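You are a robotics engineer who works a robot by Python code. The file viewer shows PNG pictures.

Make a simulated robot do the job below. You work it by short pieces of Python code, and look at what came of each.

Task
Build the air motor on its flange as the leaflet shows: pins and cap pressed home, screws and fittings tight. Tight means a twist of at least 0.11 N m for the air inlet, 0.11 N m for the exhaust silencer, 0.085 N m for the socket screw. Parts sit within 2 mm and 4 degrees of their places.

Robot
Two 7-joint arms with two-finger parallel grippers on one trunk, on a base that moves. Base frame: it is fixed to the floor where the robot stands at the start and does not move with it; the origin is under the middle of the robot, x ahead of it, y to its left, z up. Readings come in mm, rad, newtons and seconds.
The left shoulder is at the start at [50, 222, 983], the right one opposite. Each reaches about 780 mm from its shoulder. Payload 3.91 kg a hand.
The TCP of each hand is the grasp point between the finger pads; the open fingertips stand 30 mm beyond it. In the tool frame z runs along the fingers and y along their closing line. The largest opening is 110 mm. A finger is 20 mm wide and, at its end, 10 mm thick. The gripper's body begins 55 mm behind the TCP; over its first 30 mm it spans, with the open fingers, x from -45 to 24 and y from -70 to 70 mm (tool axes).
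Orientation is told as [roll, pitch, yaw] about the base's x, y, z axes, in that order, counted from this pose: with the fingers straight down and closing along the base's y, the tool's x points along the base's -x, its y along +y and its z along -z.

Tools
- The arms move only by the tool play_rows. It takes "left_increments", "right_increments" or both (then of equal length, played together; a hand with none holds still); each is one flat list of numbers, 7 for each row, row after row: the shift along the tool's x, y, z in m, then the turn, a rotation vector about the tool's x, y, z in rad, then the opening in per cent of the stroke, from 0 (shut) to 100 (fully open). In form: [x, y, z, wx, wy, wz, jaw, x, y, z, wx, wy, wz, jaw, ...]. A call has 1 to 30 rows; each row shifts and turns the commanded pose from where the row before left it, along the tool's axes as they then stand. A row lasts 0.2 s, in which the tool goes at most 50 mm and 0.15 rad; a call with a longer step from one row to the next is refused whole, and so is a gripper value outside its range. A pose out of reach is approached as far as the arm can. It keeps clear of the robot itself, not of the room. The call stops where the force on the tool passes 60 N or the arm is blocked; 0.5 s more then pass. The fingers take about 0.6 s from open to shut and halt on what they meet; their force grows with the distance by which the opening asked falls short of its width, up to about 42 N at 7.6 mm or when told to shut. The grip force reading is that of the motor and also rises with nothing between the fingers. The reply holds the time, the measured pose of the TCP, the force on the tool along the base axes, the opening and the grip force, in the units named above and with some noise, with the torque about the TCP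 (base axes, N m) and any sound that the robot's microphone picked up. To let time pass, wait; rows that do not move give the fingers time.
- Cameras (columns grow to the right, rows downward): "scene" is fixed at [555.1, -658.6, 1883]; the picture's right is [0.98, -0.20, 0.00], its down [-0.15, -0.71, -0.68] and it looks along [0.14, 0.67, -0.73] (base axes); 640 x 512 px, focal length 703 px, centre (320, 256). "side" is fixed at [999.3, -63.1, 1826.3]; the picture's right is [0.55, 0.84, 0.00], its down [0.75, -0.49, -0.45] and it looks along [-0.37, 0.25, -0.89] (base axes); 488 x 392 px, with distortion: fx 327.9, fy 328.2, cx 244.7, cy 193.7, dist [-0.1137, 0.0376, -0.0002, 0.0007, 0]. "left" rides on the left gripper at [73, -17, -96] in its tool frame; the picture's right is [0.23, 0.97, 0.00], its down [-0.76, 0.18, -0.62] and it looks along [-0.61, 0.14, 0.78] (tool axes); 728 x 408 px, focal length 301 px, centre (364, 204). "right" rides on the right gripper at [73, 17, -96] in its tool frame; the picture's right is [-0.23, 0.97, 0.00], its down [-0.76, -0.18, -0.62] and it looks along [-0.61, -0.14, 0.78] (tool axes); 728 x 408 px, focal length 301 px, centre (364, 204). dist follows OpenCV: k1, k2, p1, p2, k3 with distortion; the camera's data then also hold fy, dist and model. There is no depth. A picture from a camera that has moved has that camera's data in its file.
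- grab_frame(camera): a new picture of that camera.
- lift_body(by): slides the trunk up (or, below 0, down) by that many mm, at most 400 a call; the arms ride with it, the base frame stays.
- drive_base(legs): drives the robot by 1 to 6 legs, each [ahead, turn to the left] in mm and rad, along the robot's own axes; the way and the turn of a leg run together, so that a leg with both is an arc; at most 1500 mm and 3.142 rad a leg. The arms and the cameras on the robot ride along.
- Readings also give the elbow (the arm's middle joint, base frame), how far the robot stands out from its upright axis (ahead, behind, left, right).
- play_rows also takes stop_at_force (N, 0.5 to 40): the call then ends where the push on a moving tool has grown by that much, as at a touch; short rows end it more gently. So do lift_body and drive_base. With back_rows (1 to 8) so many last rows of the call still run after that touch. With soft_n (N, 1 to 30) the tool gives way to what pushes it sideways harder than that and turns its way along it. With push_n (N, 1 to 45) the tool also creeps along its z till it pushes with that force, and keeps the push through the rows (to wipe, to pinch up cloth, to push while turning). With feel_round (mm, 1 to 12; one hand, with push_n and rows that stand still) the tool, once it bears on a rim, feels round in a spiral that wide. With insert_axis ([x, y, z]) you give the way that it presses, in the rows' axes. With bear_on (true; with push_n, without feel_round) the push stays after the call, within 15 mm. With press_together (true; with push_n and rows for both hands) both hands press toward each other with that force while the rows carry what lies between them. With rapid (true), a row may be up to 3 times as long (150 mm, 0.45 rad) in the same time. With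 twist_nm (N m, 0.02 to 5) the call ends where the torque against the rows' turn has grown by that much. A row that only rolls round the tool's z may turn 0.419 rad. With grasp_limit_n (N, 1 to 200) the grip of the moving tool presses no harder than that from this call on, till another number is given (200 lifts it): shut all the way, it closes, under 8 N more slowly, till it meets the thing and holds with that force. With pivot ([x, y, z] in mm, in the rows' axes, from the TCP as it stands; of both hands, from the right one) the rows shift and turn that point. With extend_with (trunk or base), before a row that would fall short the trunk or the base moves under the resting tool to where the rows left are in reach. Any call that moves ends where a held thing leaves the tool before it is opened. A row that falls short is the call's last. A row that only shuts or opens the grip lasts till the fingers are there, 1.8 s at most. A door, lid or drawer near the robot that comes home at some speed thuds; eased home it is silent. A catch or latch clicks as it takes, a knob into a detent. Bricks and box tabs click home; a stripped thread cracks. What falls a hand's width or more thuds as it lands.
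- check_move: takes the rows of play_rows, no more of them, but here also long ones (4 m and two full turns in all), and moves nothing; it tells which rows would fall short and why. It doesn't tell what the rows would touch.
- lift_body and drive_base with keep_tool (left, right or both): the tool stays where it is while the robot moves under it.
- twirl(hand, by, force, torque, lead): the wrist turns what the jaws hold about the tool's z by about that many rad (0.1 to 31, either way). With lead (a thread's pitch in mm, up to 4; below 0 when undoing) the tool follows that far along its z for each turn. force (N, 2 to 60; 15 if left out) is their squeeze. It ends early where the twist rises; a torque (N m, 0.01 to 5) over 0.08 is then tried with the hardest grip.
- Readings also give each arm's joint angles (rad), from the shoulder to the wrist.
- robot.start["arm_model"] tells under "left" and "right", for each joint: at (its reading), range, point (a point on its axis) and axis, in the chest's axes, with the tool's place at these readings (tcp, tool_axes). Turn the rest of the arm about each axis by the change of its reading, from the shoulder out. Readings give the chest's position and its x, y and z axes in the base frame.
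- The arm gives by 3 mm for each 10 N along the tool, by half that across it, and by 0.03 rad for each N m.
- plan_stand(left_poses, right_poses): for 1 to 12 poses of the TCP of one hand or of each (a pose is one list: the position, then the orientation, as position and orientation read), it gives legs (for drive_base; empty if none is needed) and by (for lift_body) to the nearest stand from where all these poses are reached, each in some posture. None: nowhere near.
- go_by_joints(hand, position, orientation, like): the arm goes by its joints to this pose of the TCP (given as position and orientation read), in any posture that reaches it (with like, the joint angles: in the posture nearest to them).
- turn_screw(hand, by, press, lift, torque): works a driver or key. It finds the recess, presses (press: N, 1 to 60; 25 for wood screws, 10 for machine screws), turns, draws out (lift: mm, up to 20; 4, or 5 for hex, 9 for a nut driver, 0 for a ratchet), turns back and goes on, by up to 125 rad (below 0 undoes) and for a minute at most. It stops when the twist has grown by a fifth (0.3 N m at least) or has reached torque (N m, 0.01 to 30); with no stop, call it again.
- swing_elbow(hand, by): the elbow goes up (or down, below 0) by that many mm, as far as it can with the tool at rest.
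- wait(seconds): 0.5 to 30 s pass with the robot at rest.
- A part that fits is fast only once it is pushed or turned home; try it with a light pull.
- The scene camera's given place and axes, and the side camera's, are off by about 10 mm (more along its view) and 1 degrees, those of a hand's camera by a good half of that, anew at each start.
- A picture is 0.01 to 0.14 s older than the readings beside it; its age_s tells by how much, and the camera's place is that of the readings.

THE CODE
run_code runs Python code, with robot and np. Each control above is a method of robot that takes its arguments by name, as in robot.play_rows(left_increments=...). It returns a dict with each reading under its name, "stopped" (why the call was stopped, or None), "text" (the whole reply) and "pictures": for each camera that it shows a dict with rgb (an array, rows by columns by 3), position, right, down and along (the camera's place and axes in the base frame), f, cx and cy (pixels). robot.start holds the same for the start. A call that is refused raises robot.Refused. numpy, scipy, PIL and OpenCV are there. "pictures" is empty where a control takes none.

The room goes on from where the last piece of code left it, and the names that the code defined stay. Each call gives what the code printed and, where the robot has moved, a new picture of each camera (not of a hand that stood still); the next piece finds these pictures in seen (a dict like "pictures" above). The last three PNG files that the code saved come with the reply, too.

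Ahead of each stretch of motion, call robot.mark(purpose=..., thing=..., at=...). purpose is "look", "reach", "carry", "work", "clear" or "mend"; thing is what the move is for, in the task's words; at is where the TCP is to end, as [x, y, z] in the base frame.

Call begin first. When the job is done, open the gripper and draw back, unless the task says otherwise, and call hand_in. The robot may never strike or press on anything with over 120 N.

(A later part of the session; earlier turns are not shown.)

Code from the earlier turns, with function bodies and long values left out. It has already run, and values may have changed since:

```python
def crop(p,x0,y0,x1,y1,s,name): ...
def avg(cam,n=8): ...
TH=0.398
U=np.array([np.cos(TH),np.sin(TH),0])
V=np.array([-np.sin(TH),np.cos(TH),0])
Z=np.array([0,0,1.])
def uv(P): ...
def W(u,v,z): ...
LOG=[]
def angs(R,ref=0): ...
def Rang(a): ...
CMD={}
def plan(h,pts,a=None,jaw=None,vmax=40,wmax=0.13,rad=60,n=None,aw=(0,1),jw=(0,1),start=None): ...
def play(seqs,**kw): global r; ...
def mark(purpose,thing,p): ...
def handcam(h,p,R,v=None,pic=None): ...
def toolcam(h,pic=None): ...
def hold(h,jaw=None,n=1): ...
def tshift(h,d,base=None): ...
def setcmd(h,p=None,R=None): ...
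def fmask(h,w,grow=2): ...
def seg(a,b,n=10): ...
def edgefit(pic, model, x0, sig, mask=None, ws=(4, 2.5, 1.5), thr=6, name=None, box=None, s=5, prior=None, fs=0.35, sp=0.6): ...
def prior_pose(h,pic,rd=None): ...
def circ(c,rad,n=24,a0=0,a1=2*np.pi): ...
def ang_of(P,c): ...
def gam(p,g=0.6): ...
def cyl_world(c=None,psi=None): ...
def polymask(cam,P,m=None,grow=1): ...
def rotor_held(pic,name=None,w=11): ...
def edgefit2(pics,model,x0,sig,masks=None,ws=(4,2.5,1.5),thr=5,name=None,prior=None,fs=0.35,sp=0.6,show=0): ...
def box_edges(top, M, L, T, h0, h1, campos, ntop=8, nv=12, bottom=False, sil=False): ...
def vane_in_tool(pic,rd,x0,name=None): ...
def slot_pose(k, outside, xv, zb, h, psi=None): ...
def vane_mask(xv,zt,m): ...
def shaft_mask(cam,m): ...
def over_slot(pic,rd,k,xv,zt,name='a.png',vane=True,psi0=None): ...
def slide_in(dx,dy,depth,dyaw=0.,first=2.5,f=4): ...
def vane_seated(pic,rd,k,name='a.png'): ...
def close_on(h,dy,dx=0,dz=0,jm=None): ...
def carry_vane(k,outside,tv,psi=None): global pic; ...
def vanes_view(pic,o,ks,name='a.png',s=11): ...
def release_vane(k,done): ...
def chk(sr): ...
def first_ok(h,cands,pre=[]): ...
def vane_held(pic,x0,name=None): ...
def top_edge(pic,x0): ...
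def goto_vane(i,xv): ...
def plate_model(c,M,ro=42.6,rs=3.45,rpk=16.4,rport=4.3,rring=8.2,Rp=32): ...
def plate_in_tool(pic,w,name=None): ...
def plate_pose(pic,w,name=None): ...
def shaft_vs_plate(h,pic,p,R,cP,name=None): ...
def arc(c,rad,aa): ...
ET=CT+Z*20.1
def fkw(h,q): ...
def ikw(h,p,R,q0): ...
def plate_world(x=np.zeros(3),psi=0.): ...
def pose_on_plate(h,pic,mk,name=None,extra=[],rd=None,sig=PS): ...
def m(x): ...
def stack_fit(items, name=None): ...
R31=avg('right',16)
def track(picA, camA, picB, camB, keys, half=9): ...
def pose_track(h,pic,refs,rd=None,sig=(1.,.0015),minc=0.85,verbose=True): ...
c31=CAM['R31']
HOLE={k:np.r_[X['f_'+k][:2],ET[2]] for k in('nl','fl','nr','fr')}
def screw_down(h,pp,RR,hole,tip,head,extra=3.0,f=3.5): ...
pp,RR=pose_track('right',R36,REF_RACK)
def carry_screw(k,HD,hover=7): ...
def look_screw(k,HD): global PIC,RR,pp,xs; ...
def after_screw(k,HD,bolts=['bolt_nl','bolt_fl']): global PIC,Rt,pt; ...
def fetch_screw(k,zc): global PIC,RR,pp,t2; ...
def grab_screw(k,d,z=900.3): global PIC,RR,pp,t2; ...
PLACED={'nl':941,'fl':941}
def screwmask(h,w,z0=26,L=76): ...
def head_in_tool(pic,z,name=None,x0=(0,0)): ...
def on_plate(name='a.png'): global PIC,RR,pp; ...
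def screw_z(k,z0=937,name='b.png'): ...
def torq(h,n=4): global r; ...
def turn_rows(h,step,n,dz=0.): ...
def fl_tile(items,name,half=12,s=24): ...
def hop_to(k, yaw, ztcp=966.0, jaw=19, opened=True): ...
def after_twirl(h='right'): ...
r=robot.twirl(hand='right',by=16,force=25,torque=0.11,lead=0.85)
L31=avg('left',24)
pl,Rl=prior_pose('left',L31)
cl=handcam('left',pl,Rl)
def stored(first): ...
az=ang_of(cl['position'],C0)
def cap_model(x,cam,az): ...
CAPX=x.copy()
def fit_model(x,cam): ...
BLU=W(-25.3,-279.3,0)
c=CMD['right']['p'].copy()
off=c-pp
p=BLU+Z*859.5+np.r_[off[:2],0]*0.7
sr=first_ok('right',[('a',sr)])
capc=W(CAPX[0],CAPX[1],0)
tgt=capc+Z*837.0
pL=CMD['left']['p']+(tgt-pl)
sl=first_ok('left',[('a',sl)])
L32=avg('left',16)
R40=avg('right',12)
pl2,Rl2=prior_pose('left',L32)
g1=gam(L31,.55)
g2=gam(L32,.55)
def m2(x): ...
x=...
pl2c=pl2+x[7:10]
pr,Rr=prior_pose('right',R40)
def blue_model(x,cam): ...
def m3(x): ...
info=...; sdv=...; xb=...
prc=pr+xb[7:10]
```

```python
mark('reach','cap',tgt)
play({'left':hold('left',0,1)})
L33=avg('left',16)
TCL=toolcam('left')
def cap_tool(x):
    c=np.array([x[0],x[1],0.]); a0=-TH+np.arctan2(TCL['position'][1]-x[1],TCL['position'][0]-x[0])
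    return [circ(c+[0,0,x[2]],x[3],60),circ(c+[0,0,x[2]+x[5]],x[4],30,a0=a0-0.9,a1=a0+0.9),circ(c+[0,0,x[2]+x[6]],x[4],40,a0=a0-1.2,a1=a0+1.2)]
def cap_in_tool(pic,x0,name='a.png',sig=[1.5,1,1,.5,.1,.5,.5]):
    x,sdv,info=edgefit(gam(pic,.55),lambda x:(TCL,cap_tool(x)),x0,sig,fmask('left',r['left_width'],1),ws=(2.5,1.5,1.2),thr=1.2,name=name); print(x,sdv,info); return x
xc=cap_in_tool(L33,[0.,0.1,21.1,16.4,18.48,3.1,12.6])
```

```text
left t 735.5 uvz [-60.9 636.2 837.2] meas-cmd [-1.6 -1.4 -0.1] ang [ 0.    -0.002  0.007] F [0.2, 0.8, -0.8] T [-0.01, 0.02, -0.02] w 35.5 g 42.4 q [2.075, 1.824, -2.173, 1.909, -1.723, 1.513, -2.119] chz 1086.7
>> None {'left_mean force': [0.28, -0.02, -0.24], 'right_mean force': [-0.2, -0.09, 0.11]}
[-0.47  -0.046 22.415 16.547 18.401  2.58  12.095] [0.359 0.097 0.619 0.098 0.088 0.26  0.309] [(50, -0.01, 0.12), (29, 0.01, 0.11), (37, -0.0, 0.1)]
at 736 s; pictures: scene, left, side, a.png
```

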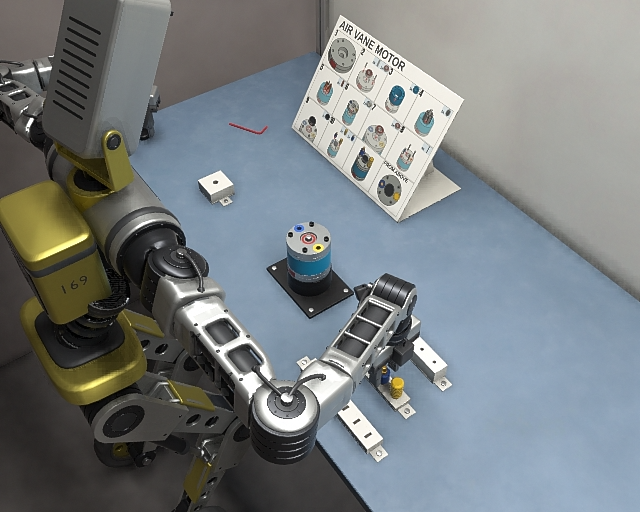

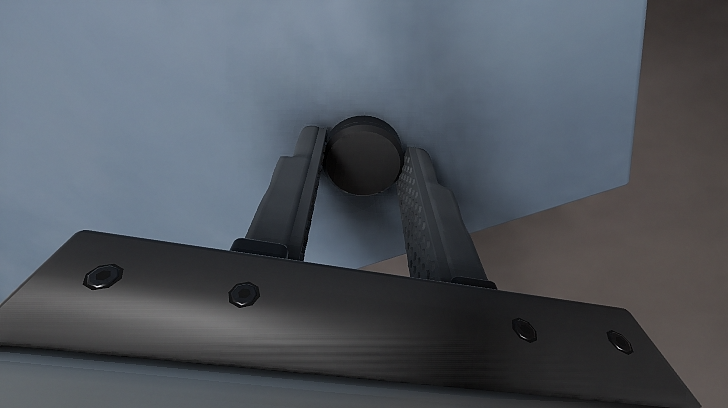

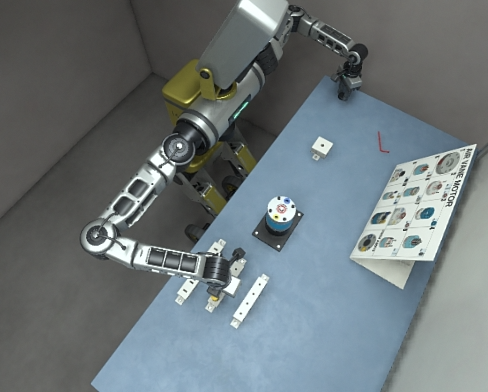

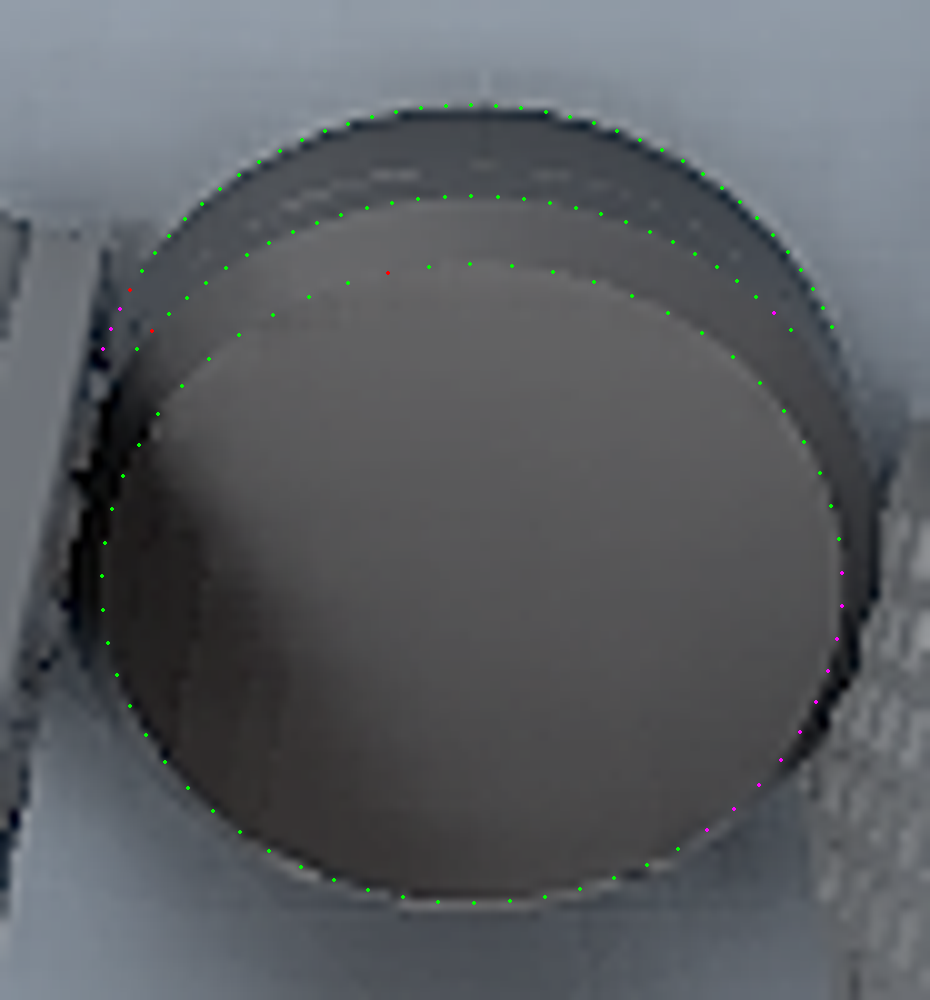

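```python
c=CMD['left']['p'].copy(); offL=c-pl2c; print(uv(c)-uv(pl2c))
aL=[0.13,0,0]
p=ET+0.2*U-0.2*V+Z*(34.8+11)+offL-Rang(aL)@np.array([-0.5,0,0])
sl=plan('left',[c+Z*70, W(-20,260,990), W(0,60,1000), np.r_[p[:2],1000], p],a=aL,rad=50,vmax=45,aw=(0.1,0.85))
sl+=[sl[-1]]*2
print(np.array([uv(s['p']) for s in sl]).round(0).tolist())
sl=first_ok('left',[('a',sl)])
mark('carry','cap',ET+Z*35)
play({'left':sl})
L34=avg('left',16)
crop(gam(L34,.7),254,20,474,230,5,'b.png')
xc=cap_in_tool(L34,xc)
```

```text
[1.416 0.23  0.425]
[[-59.0, 638.0, 841.0], [-59.0, 638.0, 850.0], [-59.0, 637.0, 866.0], [-59.0, 631.0, 888.0], [-57.0, 612.0, 909.0], [-53.0, 578.0, 920.0], [-49.0, 537.0, 929.0], [-44.0, 493.0, 939.0], [-40.0, 450.0, 948.0], [-35.0, 406.0, 958.0], [-31.0, 363.0, 968.0], [-26.0, 319.0, 977.0], [-22.0, 275.0, 986.0], [-17.0, 231.0, 991.0], [-13.0, 186.0, 994.0], [-8.0, 142.0, 996.0], [-4.0, 100.0, 998.0], [-0.0, 64.0, 999.0], [3.0, 35.0, 1000.0], [5.0, 13.0, 998.0], [7.0, -0.0, 989.0], [7.0, -1.0, 980.0], [7.0, -1.0, 976.0], [7.0, -1.0, 976.0], [7.0, -1.0, 976.0]]
path a 25
left t 740.6 uvz [  5.5  -3.8 976.7] meas-cmd [-1.5 -2.3  0.2] ang [ 0.004 -0.002  0.002] F [-0.4, 0.1, -0.7] T [-0.02, 0.02, 0.02] w 35.5 g 42.6 q [1.981, -0.206, -1.73, 1.358, -1.121, 1.435, -1.515] chz 1085.4
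>> None {'left_mean force': [-0.19, -0.23, -0.42], 'right_mean force': [-0.48, 0.0, -0.35]}
[-0.374 -0.058 21.944 16.615 18.423  2.49  12.371] [0.362 0.098 0.626 0.1   0.088 0.266 0.342] [(49, -0.0, 0.19), (25, -0.02, 0.12), (31, -0.03, 0.25)]
at 741 s; pictures: scene, left, side, b.png, a.png
```

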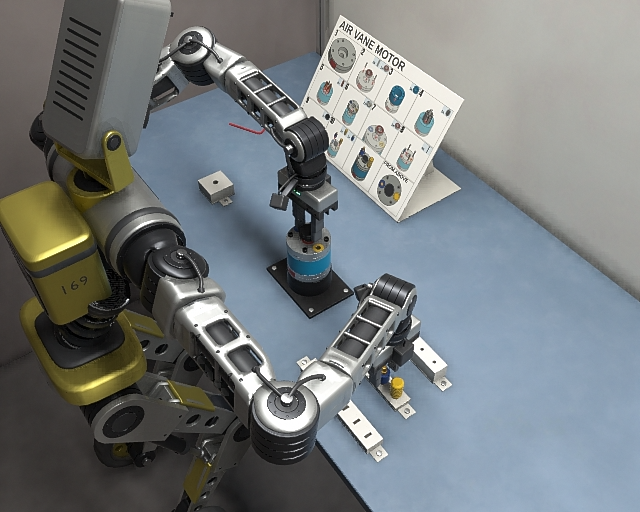

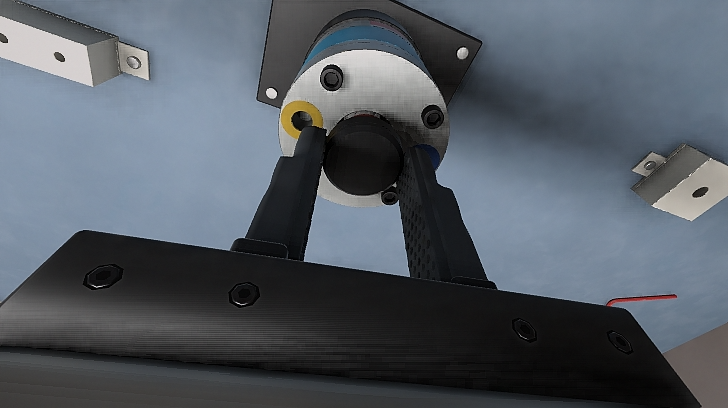

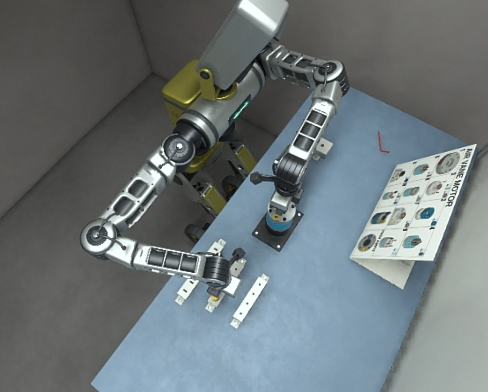

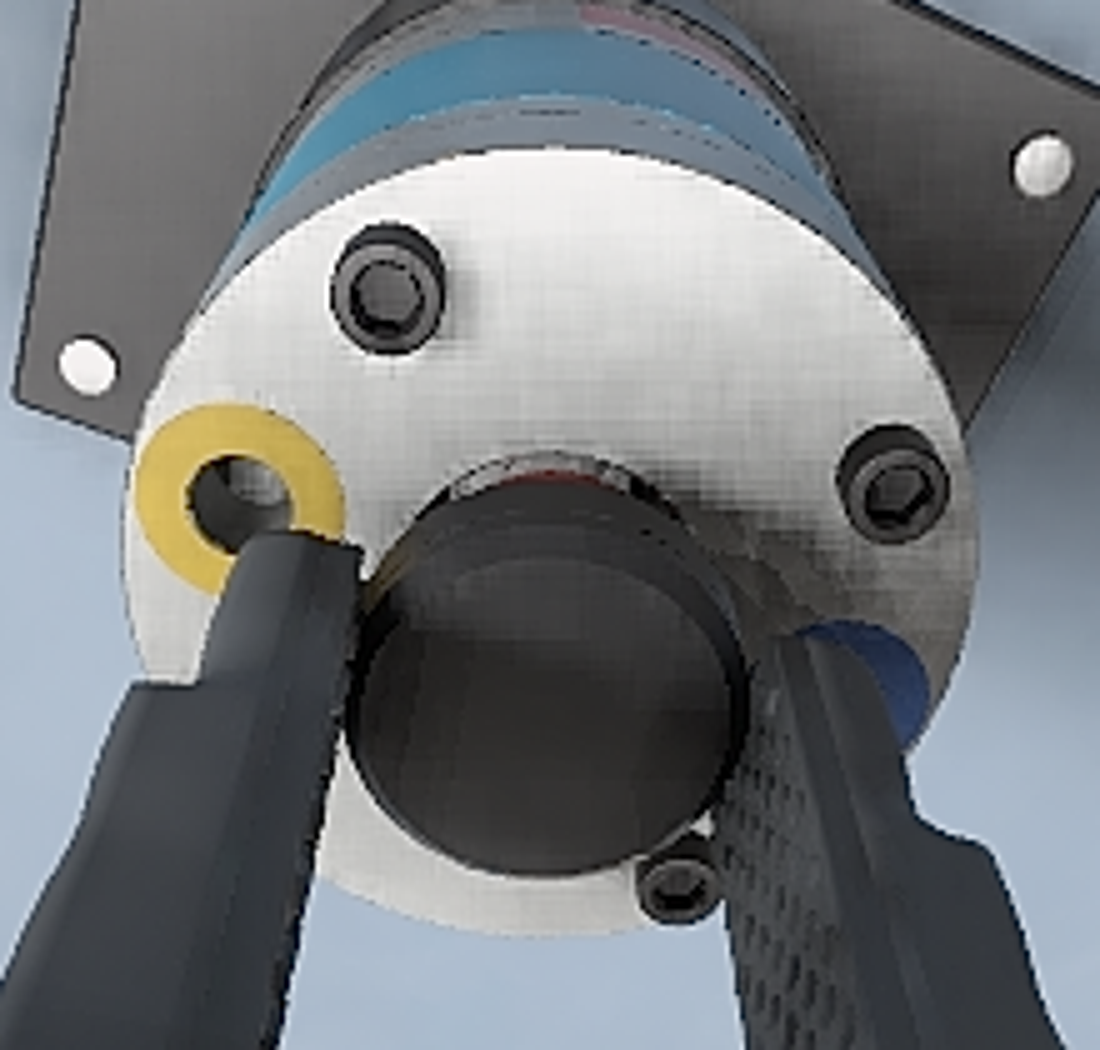

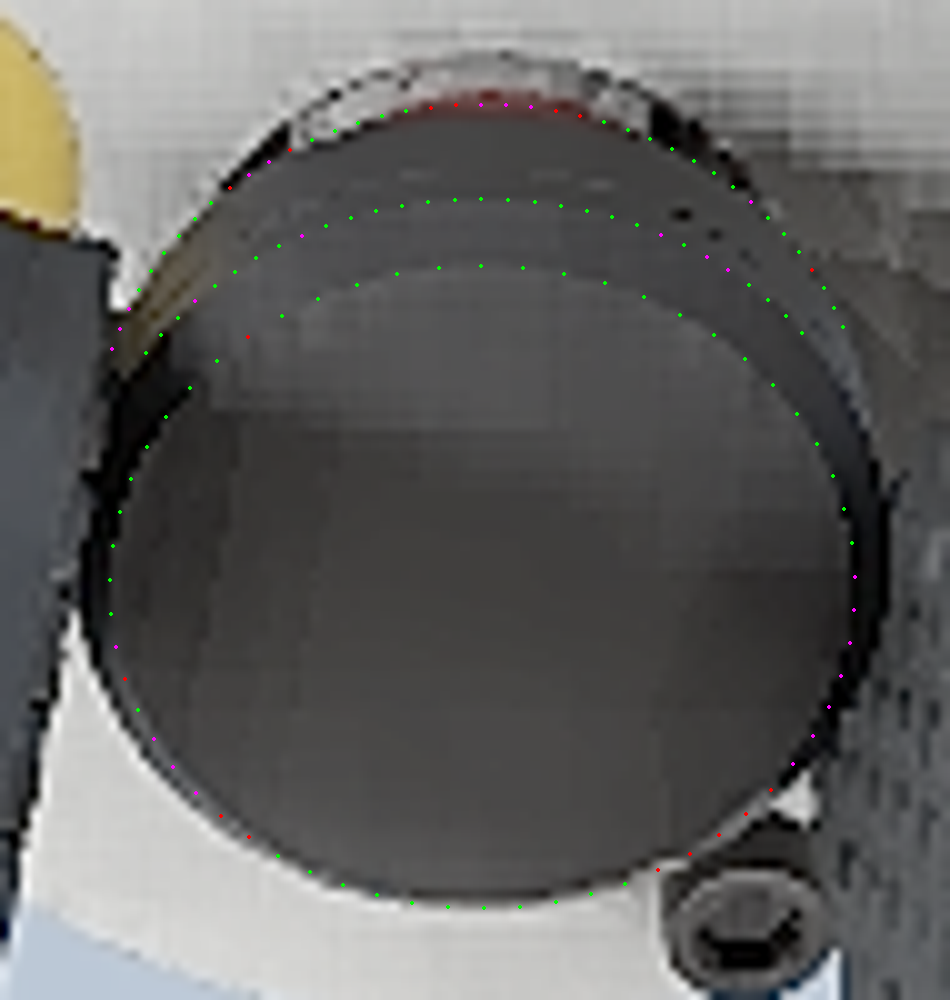

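```python
def plate_mask(h,pic,extra=None):
    m=fmask(h,r[h+'_width']); cam=handcam(h,*prior_pose(h,pic))
    for k,z in PLACED.items(): m=polymask(cam,np.vstack([circ(np.r_[HOLE[k][:2],zz],5.5,12)[0] for zz in(930,z)]),m,1)
    if extra is not None: m=polymask(toolcam(h),extra,m,1)
    return m
capP=np.vstack([circ([xc[0],0,z],18.8,24)[0] for z in(22,35)])
pl3,Rl3,dps=pose_on_plate('left',gam(L34,.7),plate_mask('left',L34,capP),'a.png')
print(uv(pl3),angs(Rl3,0.13),'pocket in tool',(ET-pl3)@Rl3,'cmd',uv(CMD['left']['p']))
x=stack_fit([('left',gam(L34,.7),r,['bolt_nl','bolt_nr'])],'b.png')
```

```text
pose [-0.378  1.548 -0.671  0.     0.    -0.     0.006] [(147, 0.19)]
[  5.632  -2.049 975.434] [ 0.134 -0.002  0.002] pocket in tool [-0.423  0.483 45.171] cmd [  7.009  -1.452 976.488]
plate offset u,v,z,psi,R [ 0.058 -0.297  0.03   0.006 43.207] [0.138 0.142 0.098 0.002 0.086] [(265, 0.2)]
at 741 s; pictures: a.png, b.png
```

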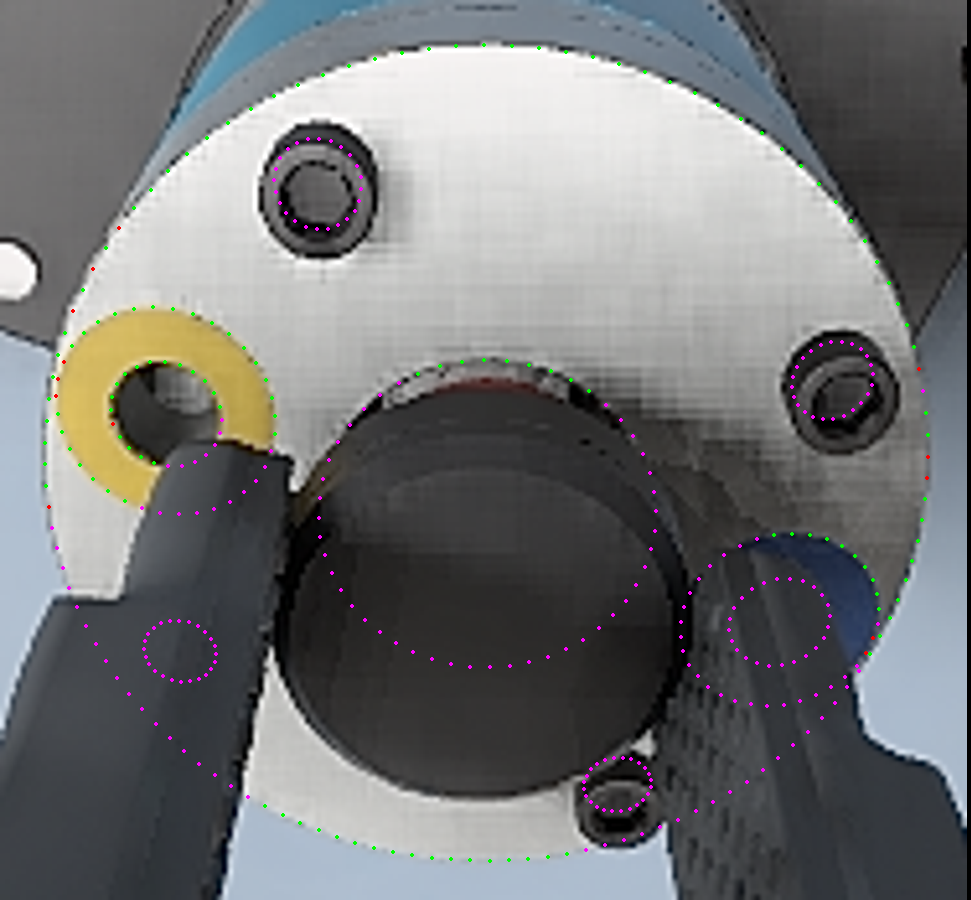

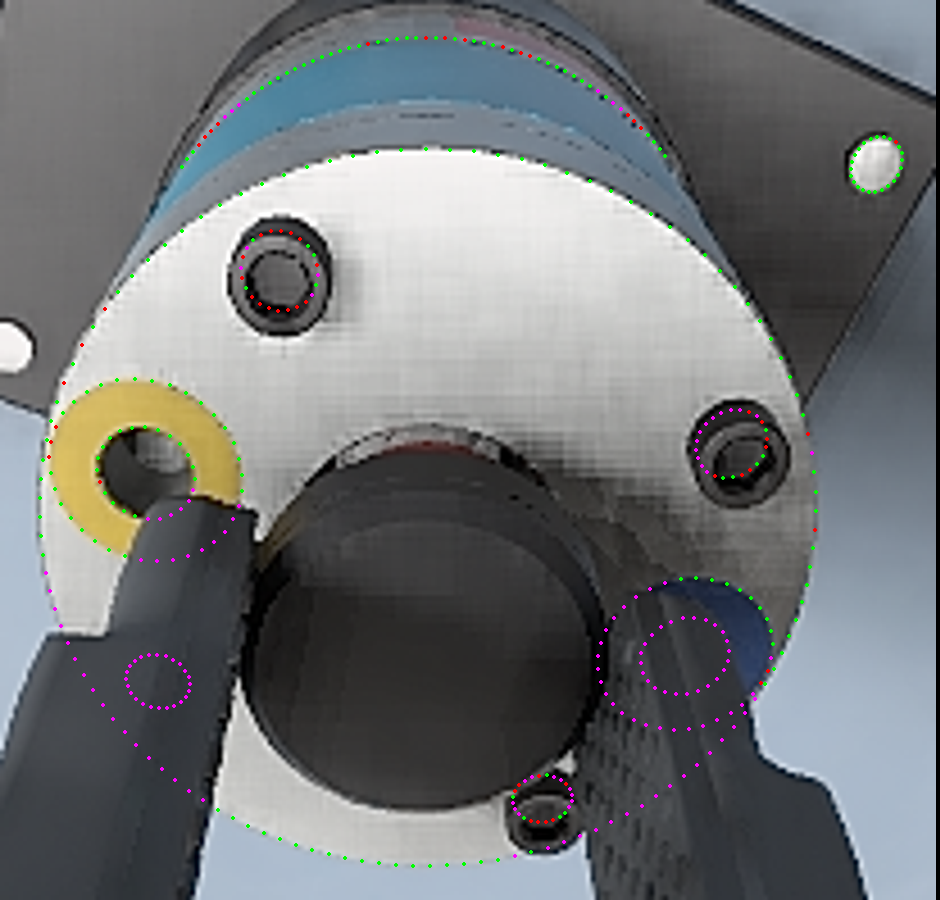

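```python
c=dict(CMD['left']); p0=tshift('left',[0.05,0.53,0])
sl=[dict(c,p=p0-Z*s_) for s_ in (2.5,5,6.5,7.5,8.5,9.5,10.3,11.1,11.9,12.7)]
mark('carry','cap',ET+Z*34.5)
play({'left':sl},stop_at_force=4)
L35=avg('left',12)
pl4,Rl4,dps=pose_on_plate('left',gam(L35,.7),plate_mask('left',L35,capP),'a.png')
print(uv(pl4),angs(Rl4,0.13),'pocket in tool',(ET-pl4)@Rl4,'cmd',uv(CMD['left']['p']))
xc2=cap_in_tool(L35,xc,'b.png')
```

```text
left t 743.1 uvz [  5.4  -2.6 966.8] meas-cmd [-1.5 -1.7  3. ] ang [ 0.004 -0.002  0.002] F [-0.7, -0.3, 0.3] T [0.02, 0.0, 0.01] w 35.5 g 42.0 q [1.965, -0.206, -1.742, 1.37, -1.134, 1.417, -1.508] chz 1085.4
>> stopped in row 10 (left hand): the force on the tool changed by as much as was asked; the commanded pose now lies on the row's line, as far along as the tool got {'stopped in row 10 (left hand)': "the force on the tool changed by as much as was asked; the commanded pose now lies on the row's line, as far along as the tool got"}
pose [-0.272  0.98  -0.864  0.     0.    -0.     0.005] [(118, 0.1)]
[  5.743  -1.088 965.581] [ 0.134 -0.001  0.002] pocket in tool [-0.15  -0.433 35.317] cmd [  6.891  -0.933 963.788]
[-0.409 -0.081 21.868 16.667 18.431  2.64  12.123] [0.36  0.099 0.624 0.1   0.088 0.261 0.306] [(49, -0.01, 0.21), (25, -0.0, 0.1), (35, 0.0, 0.1)]
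at 743 s; pictures: scene, left, side, a.png, b.png
```

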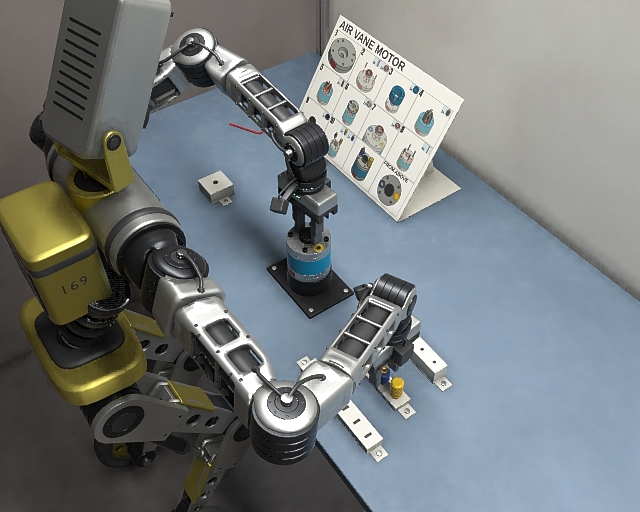

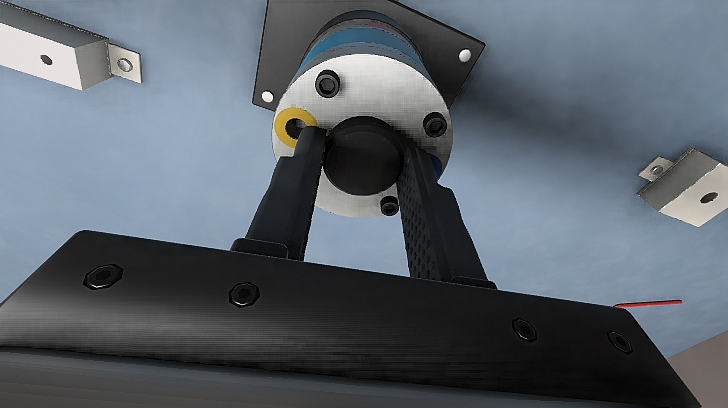

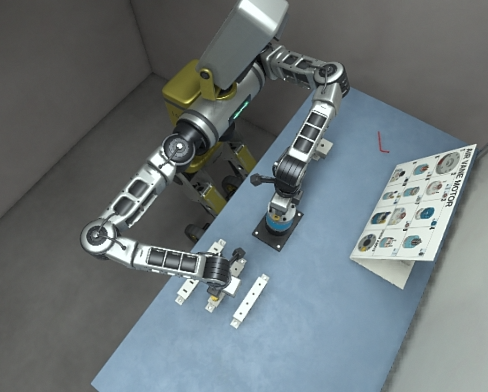

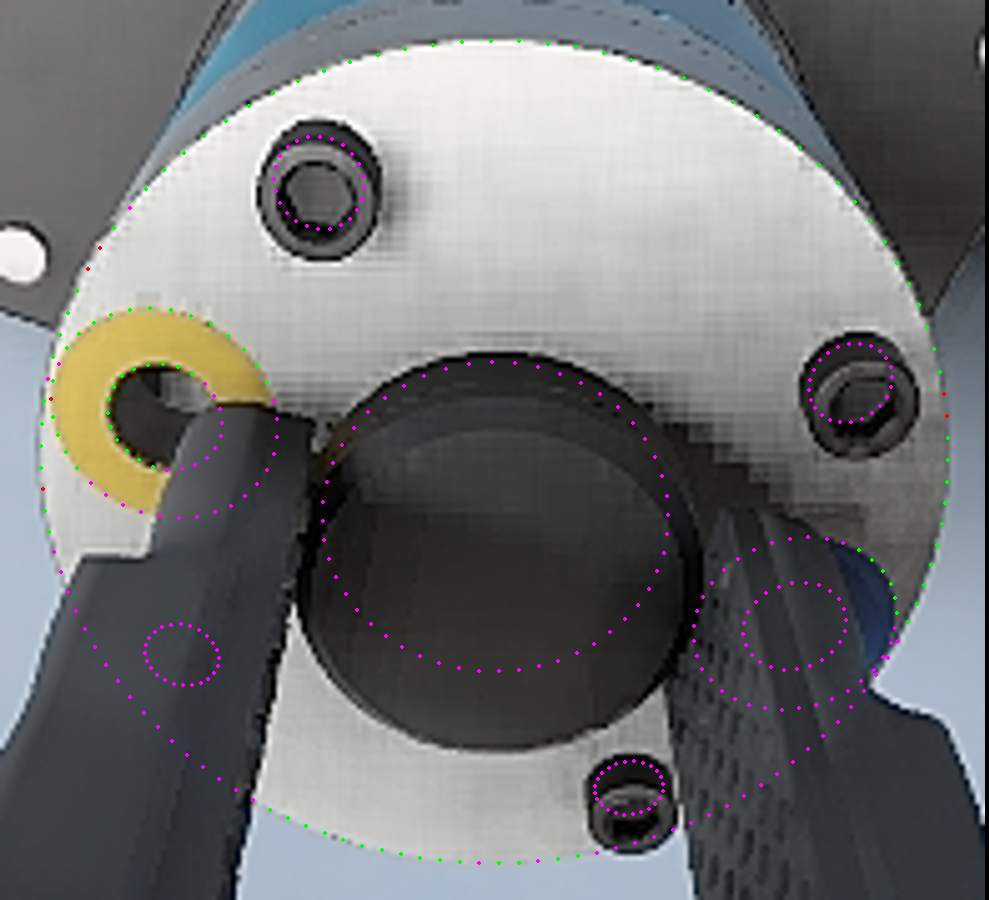

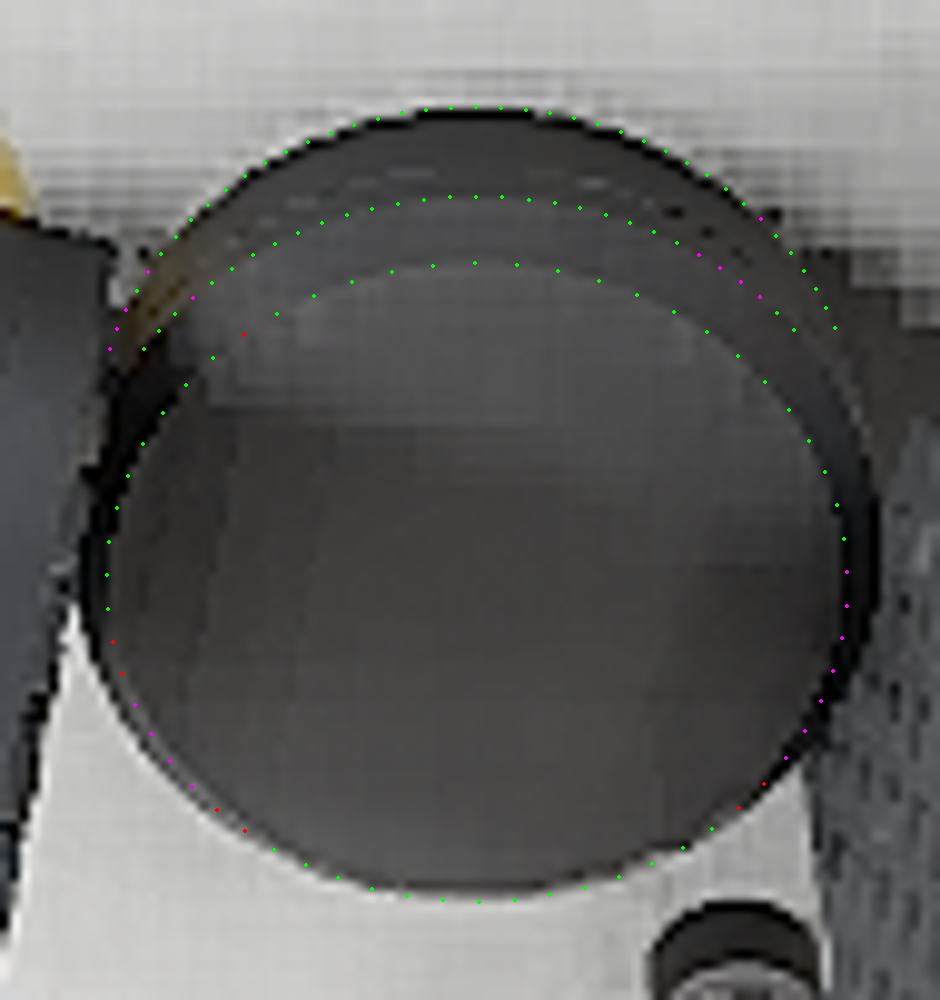

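```python
CMD['left']['p'][2]=966.6
mark('work','cap',ET+Z*34)
play({'left':hold('left',n=8)},push_n=25)
print([l for l in r['text'].split('\n') if not l.startswith(('right','trunk','robot x','stands','chest'))])
L36=avg('left',12)
pl5,Rl5,dps=pose_on_plate('left',gam(L36,.7),plate_mask('left',L36,capP),'a.png')
print(uv(pl5),angs(Rl5,0.13),'pocket in tool',(ET-pl5)@Rl5,'cmd',uv(CMD['left']['p']))
xc3=cap_in_tool(L36,xc2,'b.png')
```

```text
left t 744.8 uvz [  5.7  -2.  965.4] meas-cmd [-1.2 -1.1 -1.2] ang [ 0.004  0.001 -0.005] F [-1.8, 2.0, 25.3] T [0.05, 0.09, -0.04] w 35.5 g 42.0 q [1.96, -0.204, -1.744, 1.372, -1.141, 1.41, -1.506] chz 1085.5
>> None {'left_mean force': [-1.2, 1.04, 20.39], 'right_mean force': [-0.06, -0.26, 0.04], 'heard': 'snap'}
['t: 744.8', 'left_position: [726.8, 252.7, 965.4]', 'left_orientation: [-0.005, -0.001, 0.532]', 'left_contact_force: [-1.8, 2.0, 25.3]', 'left_mean force: [-1.2, 1.04, 20.39]', 'left_ft_torque: [0.05, 0.09, -0.04]', 'left_width: 35.5', 'left_finger_force: 42.0', 'left_joint angles: [1.96, -0.204, -1.744, 1.372, -1.141, 1.41, -1.506]', 'left_elbow: [585.2, 500.1, 1191.5]', "left joints allow a turn about the tool's z of: [1.571, -2.967]", 'heard: snap']
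pose [ 0.4    0.225 -0.377 -0.    -0.    -0.     0.005] [(120, 0.1)]
[  5.587  -1.282 964.115] [ 0.134  0.002 -0.004] pocket in tool [-0.226 -0.023 33.853] cmd [  6.891  -0.933 966.6  ]
[-0.358 -0.116 21.658 16.654 18.448  2.633 12.067] [0.362 0.1   0.622 0.1   0.088 0.26  0.307] [(49, -0.01, 0.2), (29, -0.01, 0.1), (36, -0.01, 0.1)]
at 745 s; pictures: scene, side, a.png, b.png
```

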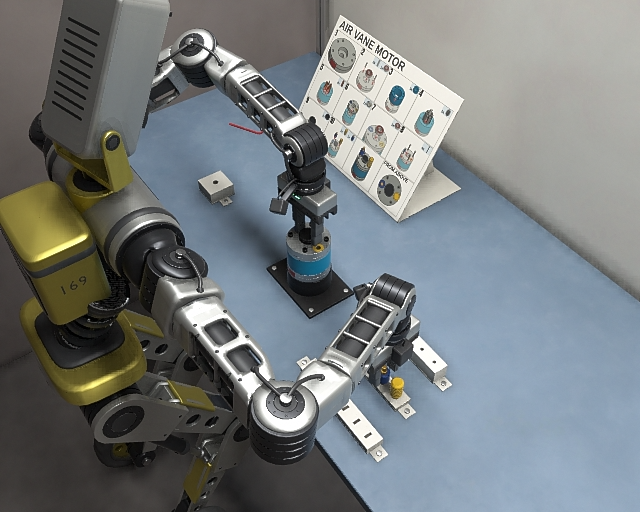

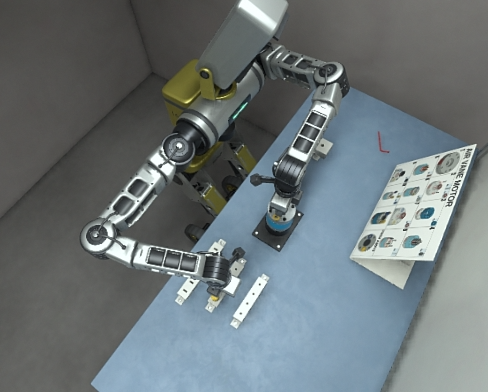

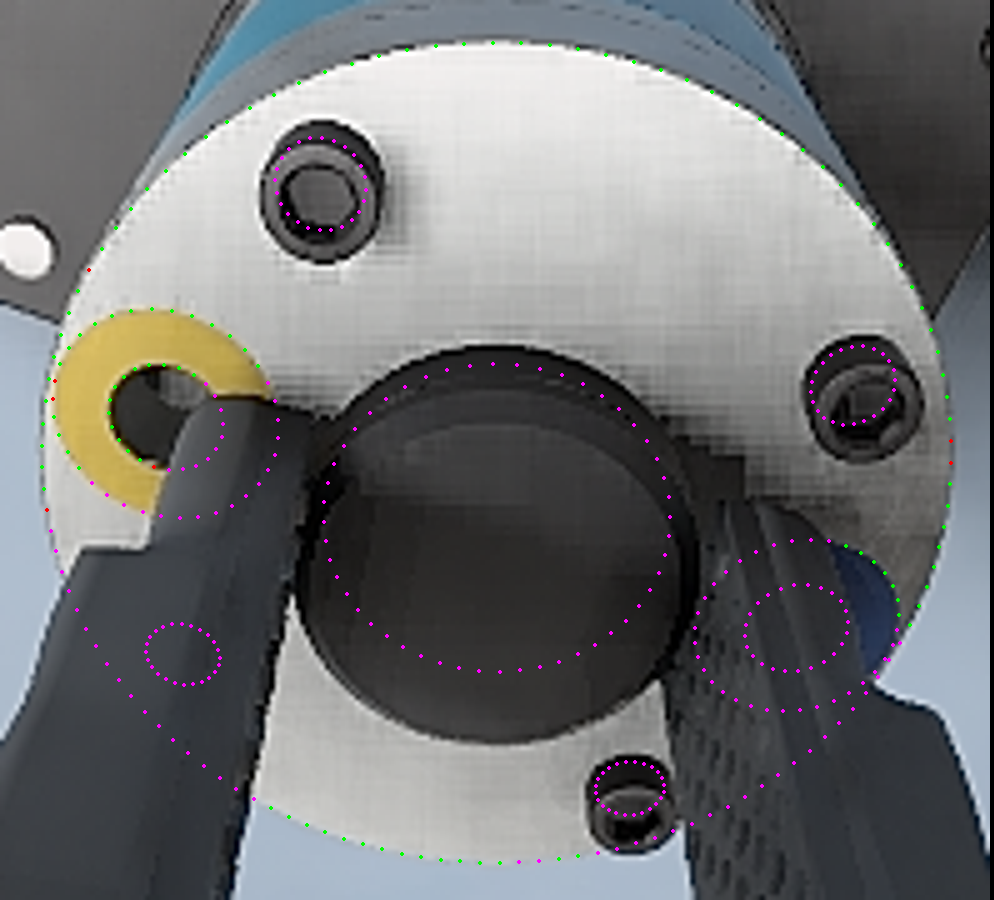

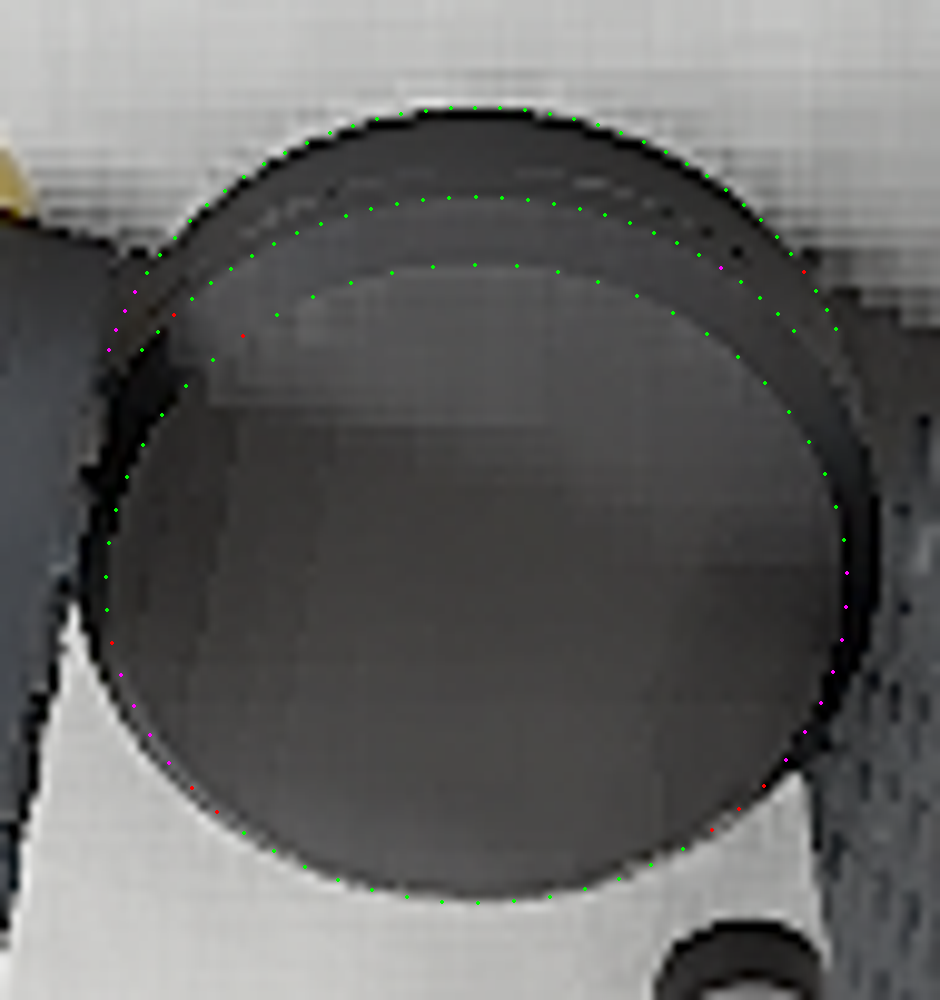

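```python
for i,l in enumerate(LOG):
    if l.get('heard'):
        h='right' if i<60 else 'left'
        for m in LOG[i:i+3]: print(i,m['t'],m.get('heard'),m[h+'_position'],m[h+'_contact_force'],m.get(h+'_mean force'),m.get('cmd',{}).get(h,{}).get('p'),m[h+'_width'],m['stopped'])
```

```text
6 25.1 snap [748.2, 225.7, 900.1] [-2.5, -0.3, 2.7] [-0.82, -0.71, 8.59] [747.979 225.72  912.439] 3.4 stopped in row 5 (right hand): it sank and bears again, or is held from two sides; the commanded pose is now the measured one
6 25.9 None [748.2, 225.7, 900.1] [-2.4, 1.6, -1.0] [-2.25, 0.99, -1.93] [748.087 225.398 902.644] 3.4 None
6 26.5 None [749.1, 224.3, 901.8] [0.0, -0.7, -0.2] [-0.97, 0.52, -0.9] [748.087 225.398 902.644] 13.4 None
13 37.7 snap [721.5, 287.5, 901.0] [-2.8, 0.2, 4.6] [-0.56, -0.84, 10.15] [722.576 287.46  913.861] 3.5 stopped in row 3 (right hand): it sank and bears again, or is held from two sides; the commanded pose is now the measured one
13 38.5 None [721.6, 287.7, 901.1] [-3.4, -0.1, -3.8] [-2.51, -0.14, -3.86] [722.349 287.618 903.008] 3.5 None
13 39.5 None [721.7, 287.6, 901.2] [1.2, -0.6, 0.2] [-0.29, 0.21, -0.11] [722.349 287.618 903.008] 13.5 None
122 744.8 snap [726.8, 252.7, 965.4] [-1.8, 2.0, 25.3] [-1.2, 1.04, 20.39] [727.478 254.144 966.6  ] 35.5 None
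at 745 s; pictures: none, as the robot has not moved
```

```python
r=robot.wait(seconds=0.5); LOG.append(r); fz=r['left_mean force'][2]; print(r['left_mean force'],r['left_position'])
setcmd('left'); CMD['left']['p'][2]-=fz*0.3
c=dict(CMD['left']); up=fz*0.3+2.0
n=max(2,int(np.ceil(up/3)))
sl=[dict(c,p=c['p']+Z*up*(i+1)/n) for i in range(n)]; sl+=[sl[-1]]*2
mark('work','cap',ET+Z*34)
play({'left':sl})
```

```text
[-1.89, 2.06, 25.07] [726.8, 252.7, 965.4]
left t 746.6 uvz [  5.8  -2.  965.4] meas-cmd [ 0.1 -0.  -2. ] ang [ 0.    -0.004 -0.003] F [-0.5, -1.1, 4.2] T [-0.11, -0.06, -0.01] w 35.5 g 42.3 q [1.96, -0.202, -1.742, 1.375, -1.141, 1.412, -1.504] chz 1085.6
>> None {'left_mean force': [-0.61, -0.83, 2.91], 'right_mean force': [0.43, -0.3, 0.09]}
at 747 s; pictures: scene, side
```

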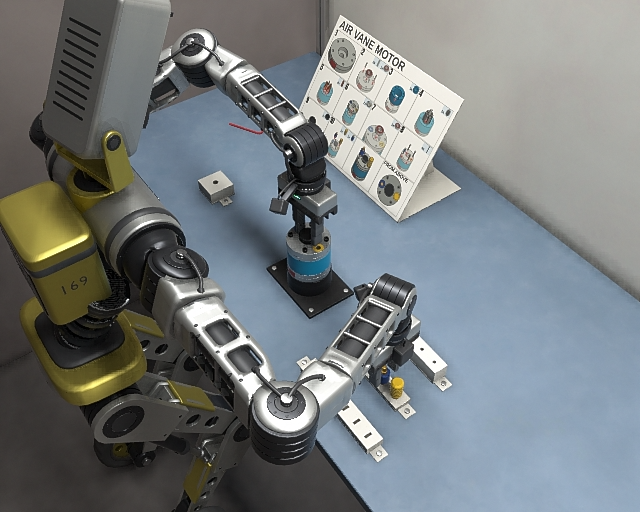

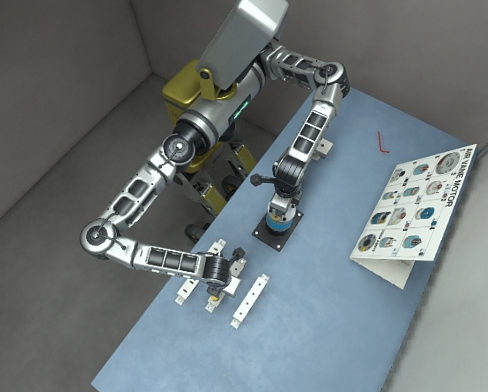

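```python
c=dict(CMD['left'])
sl=[dict(c,p=c['p']+Z*1.6),dict(c,p=c['p']+Z*3.2)]; sl+=[sl[-1]]*2
play({'left':sl})
```

```text
left t 747.5 uvz [  5.8  -2.  965.4] meas-cmd [ 0.1 -0.  -5.2] ang [ 0.    -0.004 -0.001] F [0.5, 1.0, -4.0] T [-0.06, -0.05, 0.04] w 35.5 g 41.9 q [1.96, -0.202, -1.74, 1.375, -1.141, 1.414, -1.504] chz 1085.6
>> None {'left_mean force': [-0.27, 0.29, -3.21], 'right_mean force': [-0.53, -0.09, -0.58]}
at 748 s; pictures: scene, side
```

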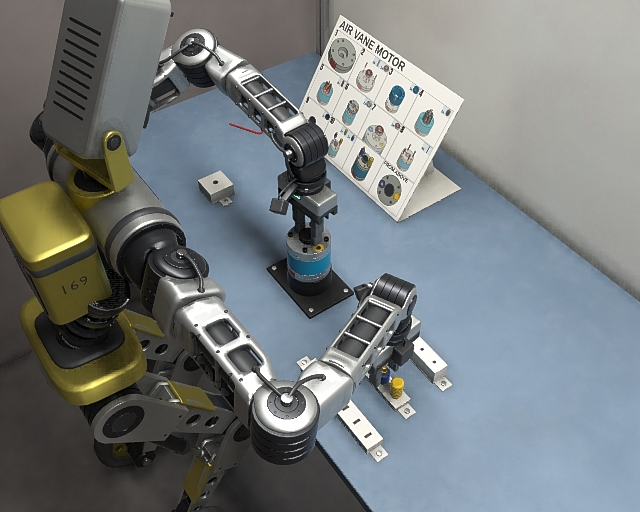

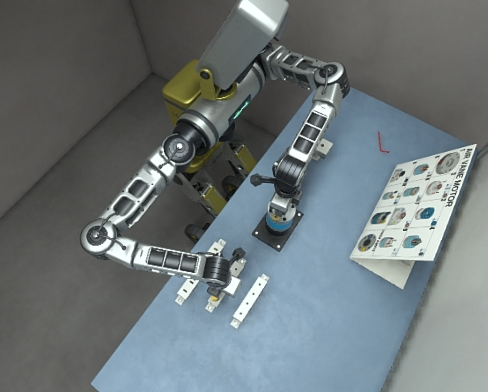

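```python
CMD['left']['p'][2]=966.8
c=CMD['left']['p'].copy()
pE=W(-60,380,1030)
mark('clear','cap',pE)
play({'left':hold('left',42,1)})
sl=plan('left',[c+Z*55, pE],a=[0.5,0,0],rad=35,vmax=45,aw=(0.25,0.95))
sl=first_ok('left',[('a',sl)])
play({'left':sl})
mark('reach','air inlet',CMD['right']['p'])
play({'right':close_on('right',-0.45,dx=0.35,jm=26)})
R41=avg('right',12)
TCR=toolcam('right'); a0R=-TH+np.arctan2(TCR['position'][1],TCR['position'][0])
def blue_tool(x):
    # x: x,y at the nipple top, its z, tilt x, tilt y
    P=lambda d:np.array([x[0]+x[3]*d,x[1]+x[4]*d,x[2]+d]); R_=11.38
    o=[circ(P(0),3.86,24),circ(P(16.83),R_,16,a0=a0R+1.9,a1=a0R+2.5),circ(P(16.83),R_,16,a0=a0R-2.5,a1=a0R-1.9),circ(P(37.4),R_,24,a0=a0R-1.1,a1=a0R+1.1),circ(P(16.83),R_,24,a0=a0R-1.0,a1=a0R+1.0)]
    return o
xi,sdv,info=edgefit(gam(R41,.8),lambda x:(TCR,blue_tool(x)),[0,0,3.74,0,0],[1,1,.5,.01,.01],fmask('right',r['right_width'],1),ws=(2.5,1.5,1.2),thr=3,name='a.png'); print(xi,sdv,info)
```

```text
left t 748.2 uvz [  5.9  -2.2 967.2] meas-cmd [ 0.2 -0.2  0.4] ang [-0.001 -0.011  0.005] F [0.0, 0.6, 0.6] T [-0.03, 0.03, 0.0] w 46.7 g 0.0 q [1.96, -0.206, -1.737, 1.365, -1.134, 1.424, -1.511] chz 1085.7
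>> None {'left_mean force': [-0.36, 0.44, -1.49], 'right_mean force': [0.04, -0.25, 0.03]}
path a 14
left t 751.3 uvz [ -56.9  380.1 1030.8] meas-cmd [3.1 0.1 0.8] ang [-0.004 -0.006  0.002] F [0.0, -0.2, 0.9] T [-0.02, 0.01, 0.04] w 46.7 g 0.0 q [2.208, 1.178, -1.721, 2.29, -1.091, 1.742, -1.518] chz 1088.3
right t 752.3 uvz [ -24.7 -280.6  860.5] meas-cmd [ 0.2 -0.6  1. ] ang [ 0.007 -0.004  0.   ] F [-0.5, -0.4, -0.3] T [0.04, 0.01, 0.01] w 21.4 g 41.7 q [1.178, 1.634, -1.323, 2.056, -1.613, 1.433, -1.264] chz 1088.3
[-0.09   0.136  3.911  0.001 -0.002] [0.296 0.121 0.387 0.004 0.005] [(24, 0.36, 0.36), (11, -0.02, 0.08), (3, 0.1, 0.1), (21, 0.02, 0.09), (15, 0.84, 0.84)]
at 752 s; pictures: scene, right, left, side, a.png
```

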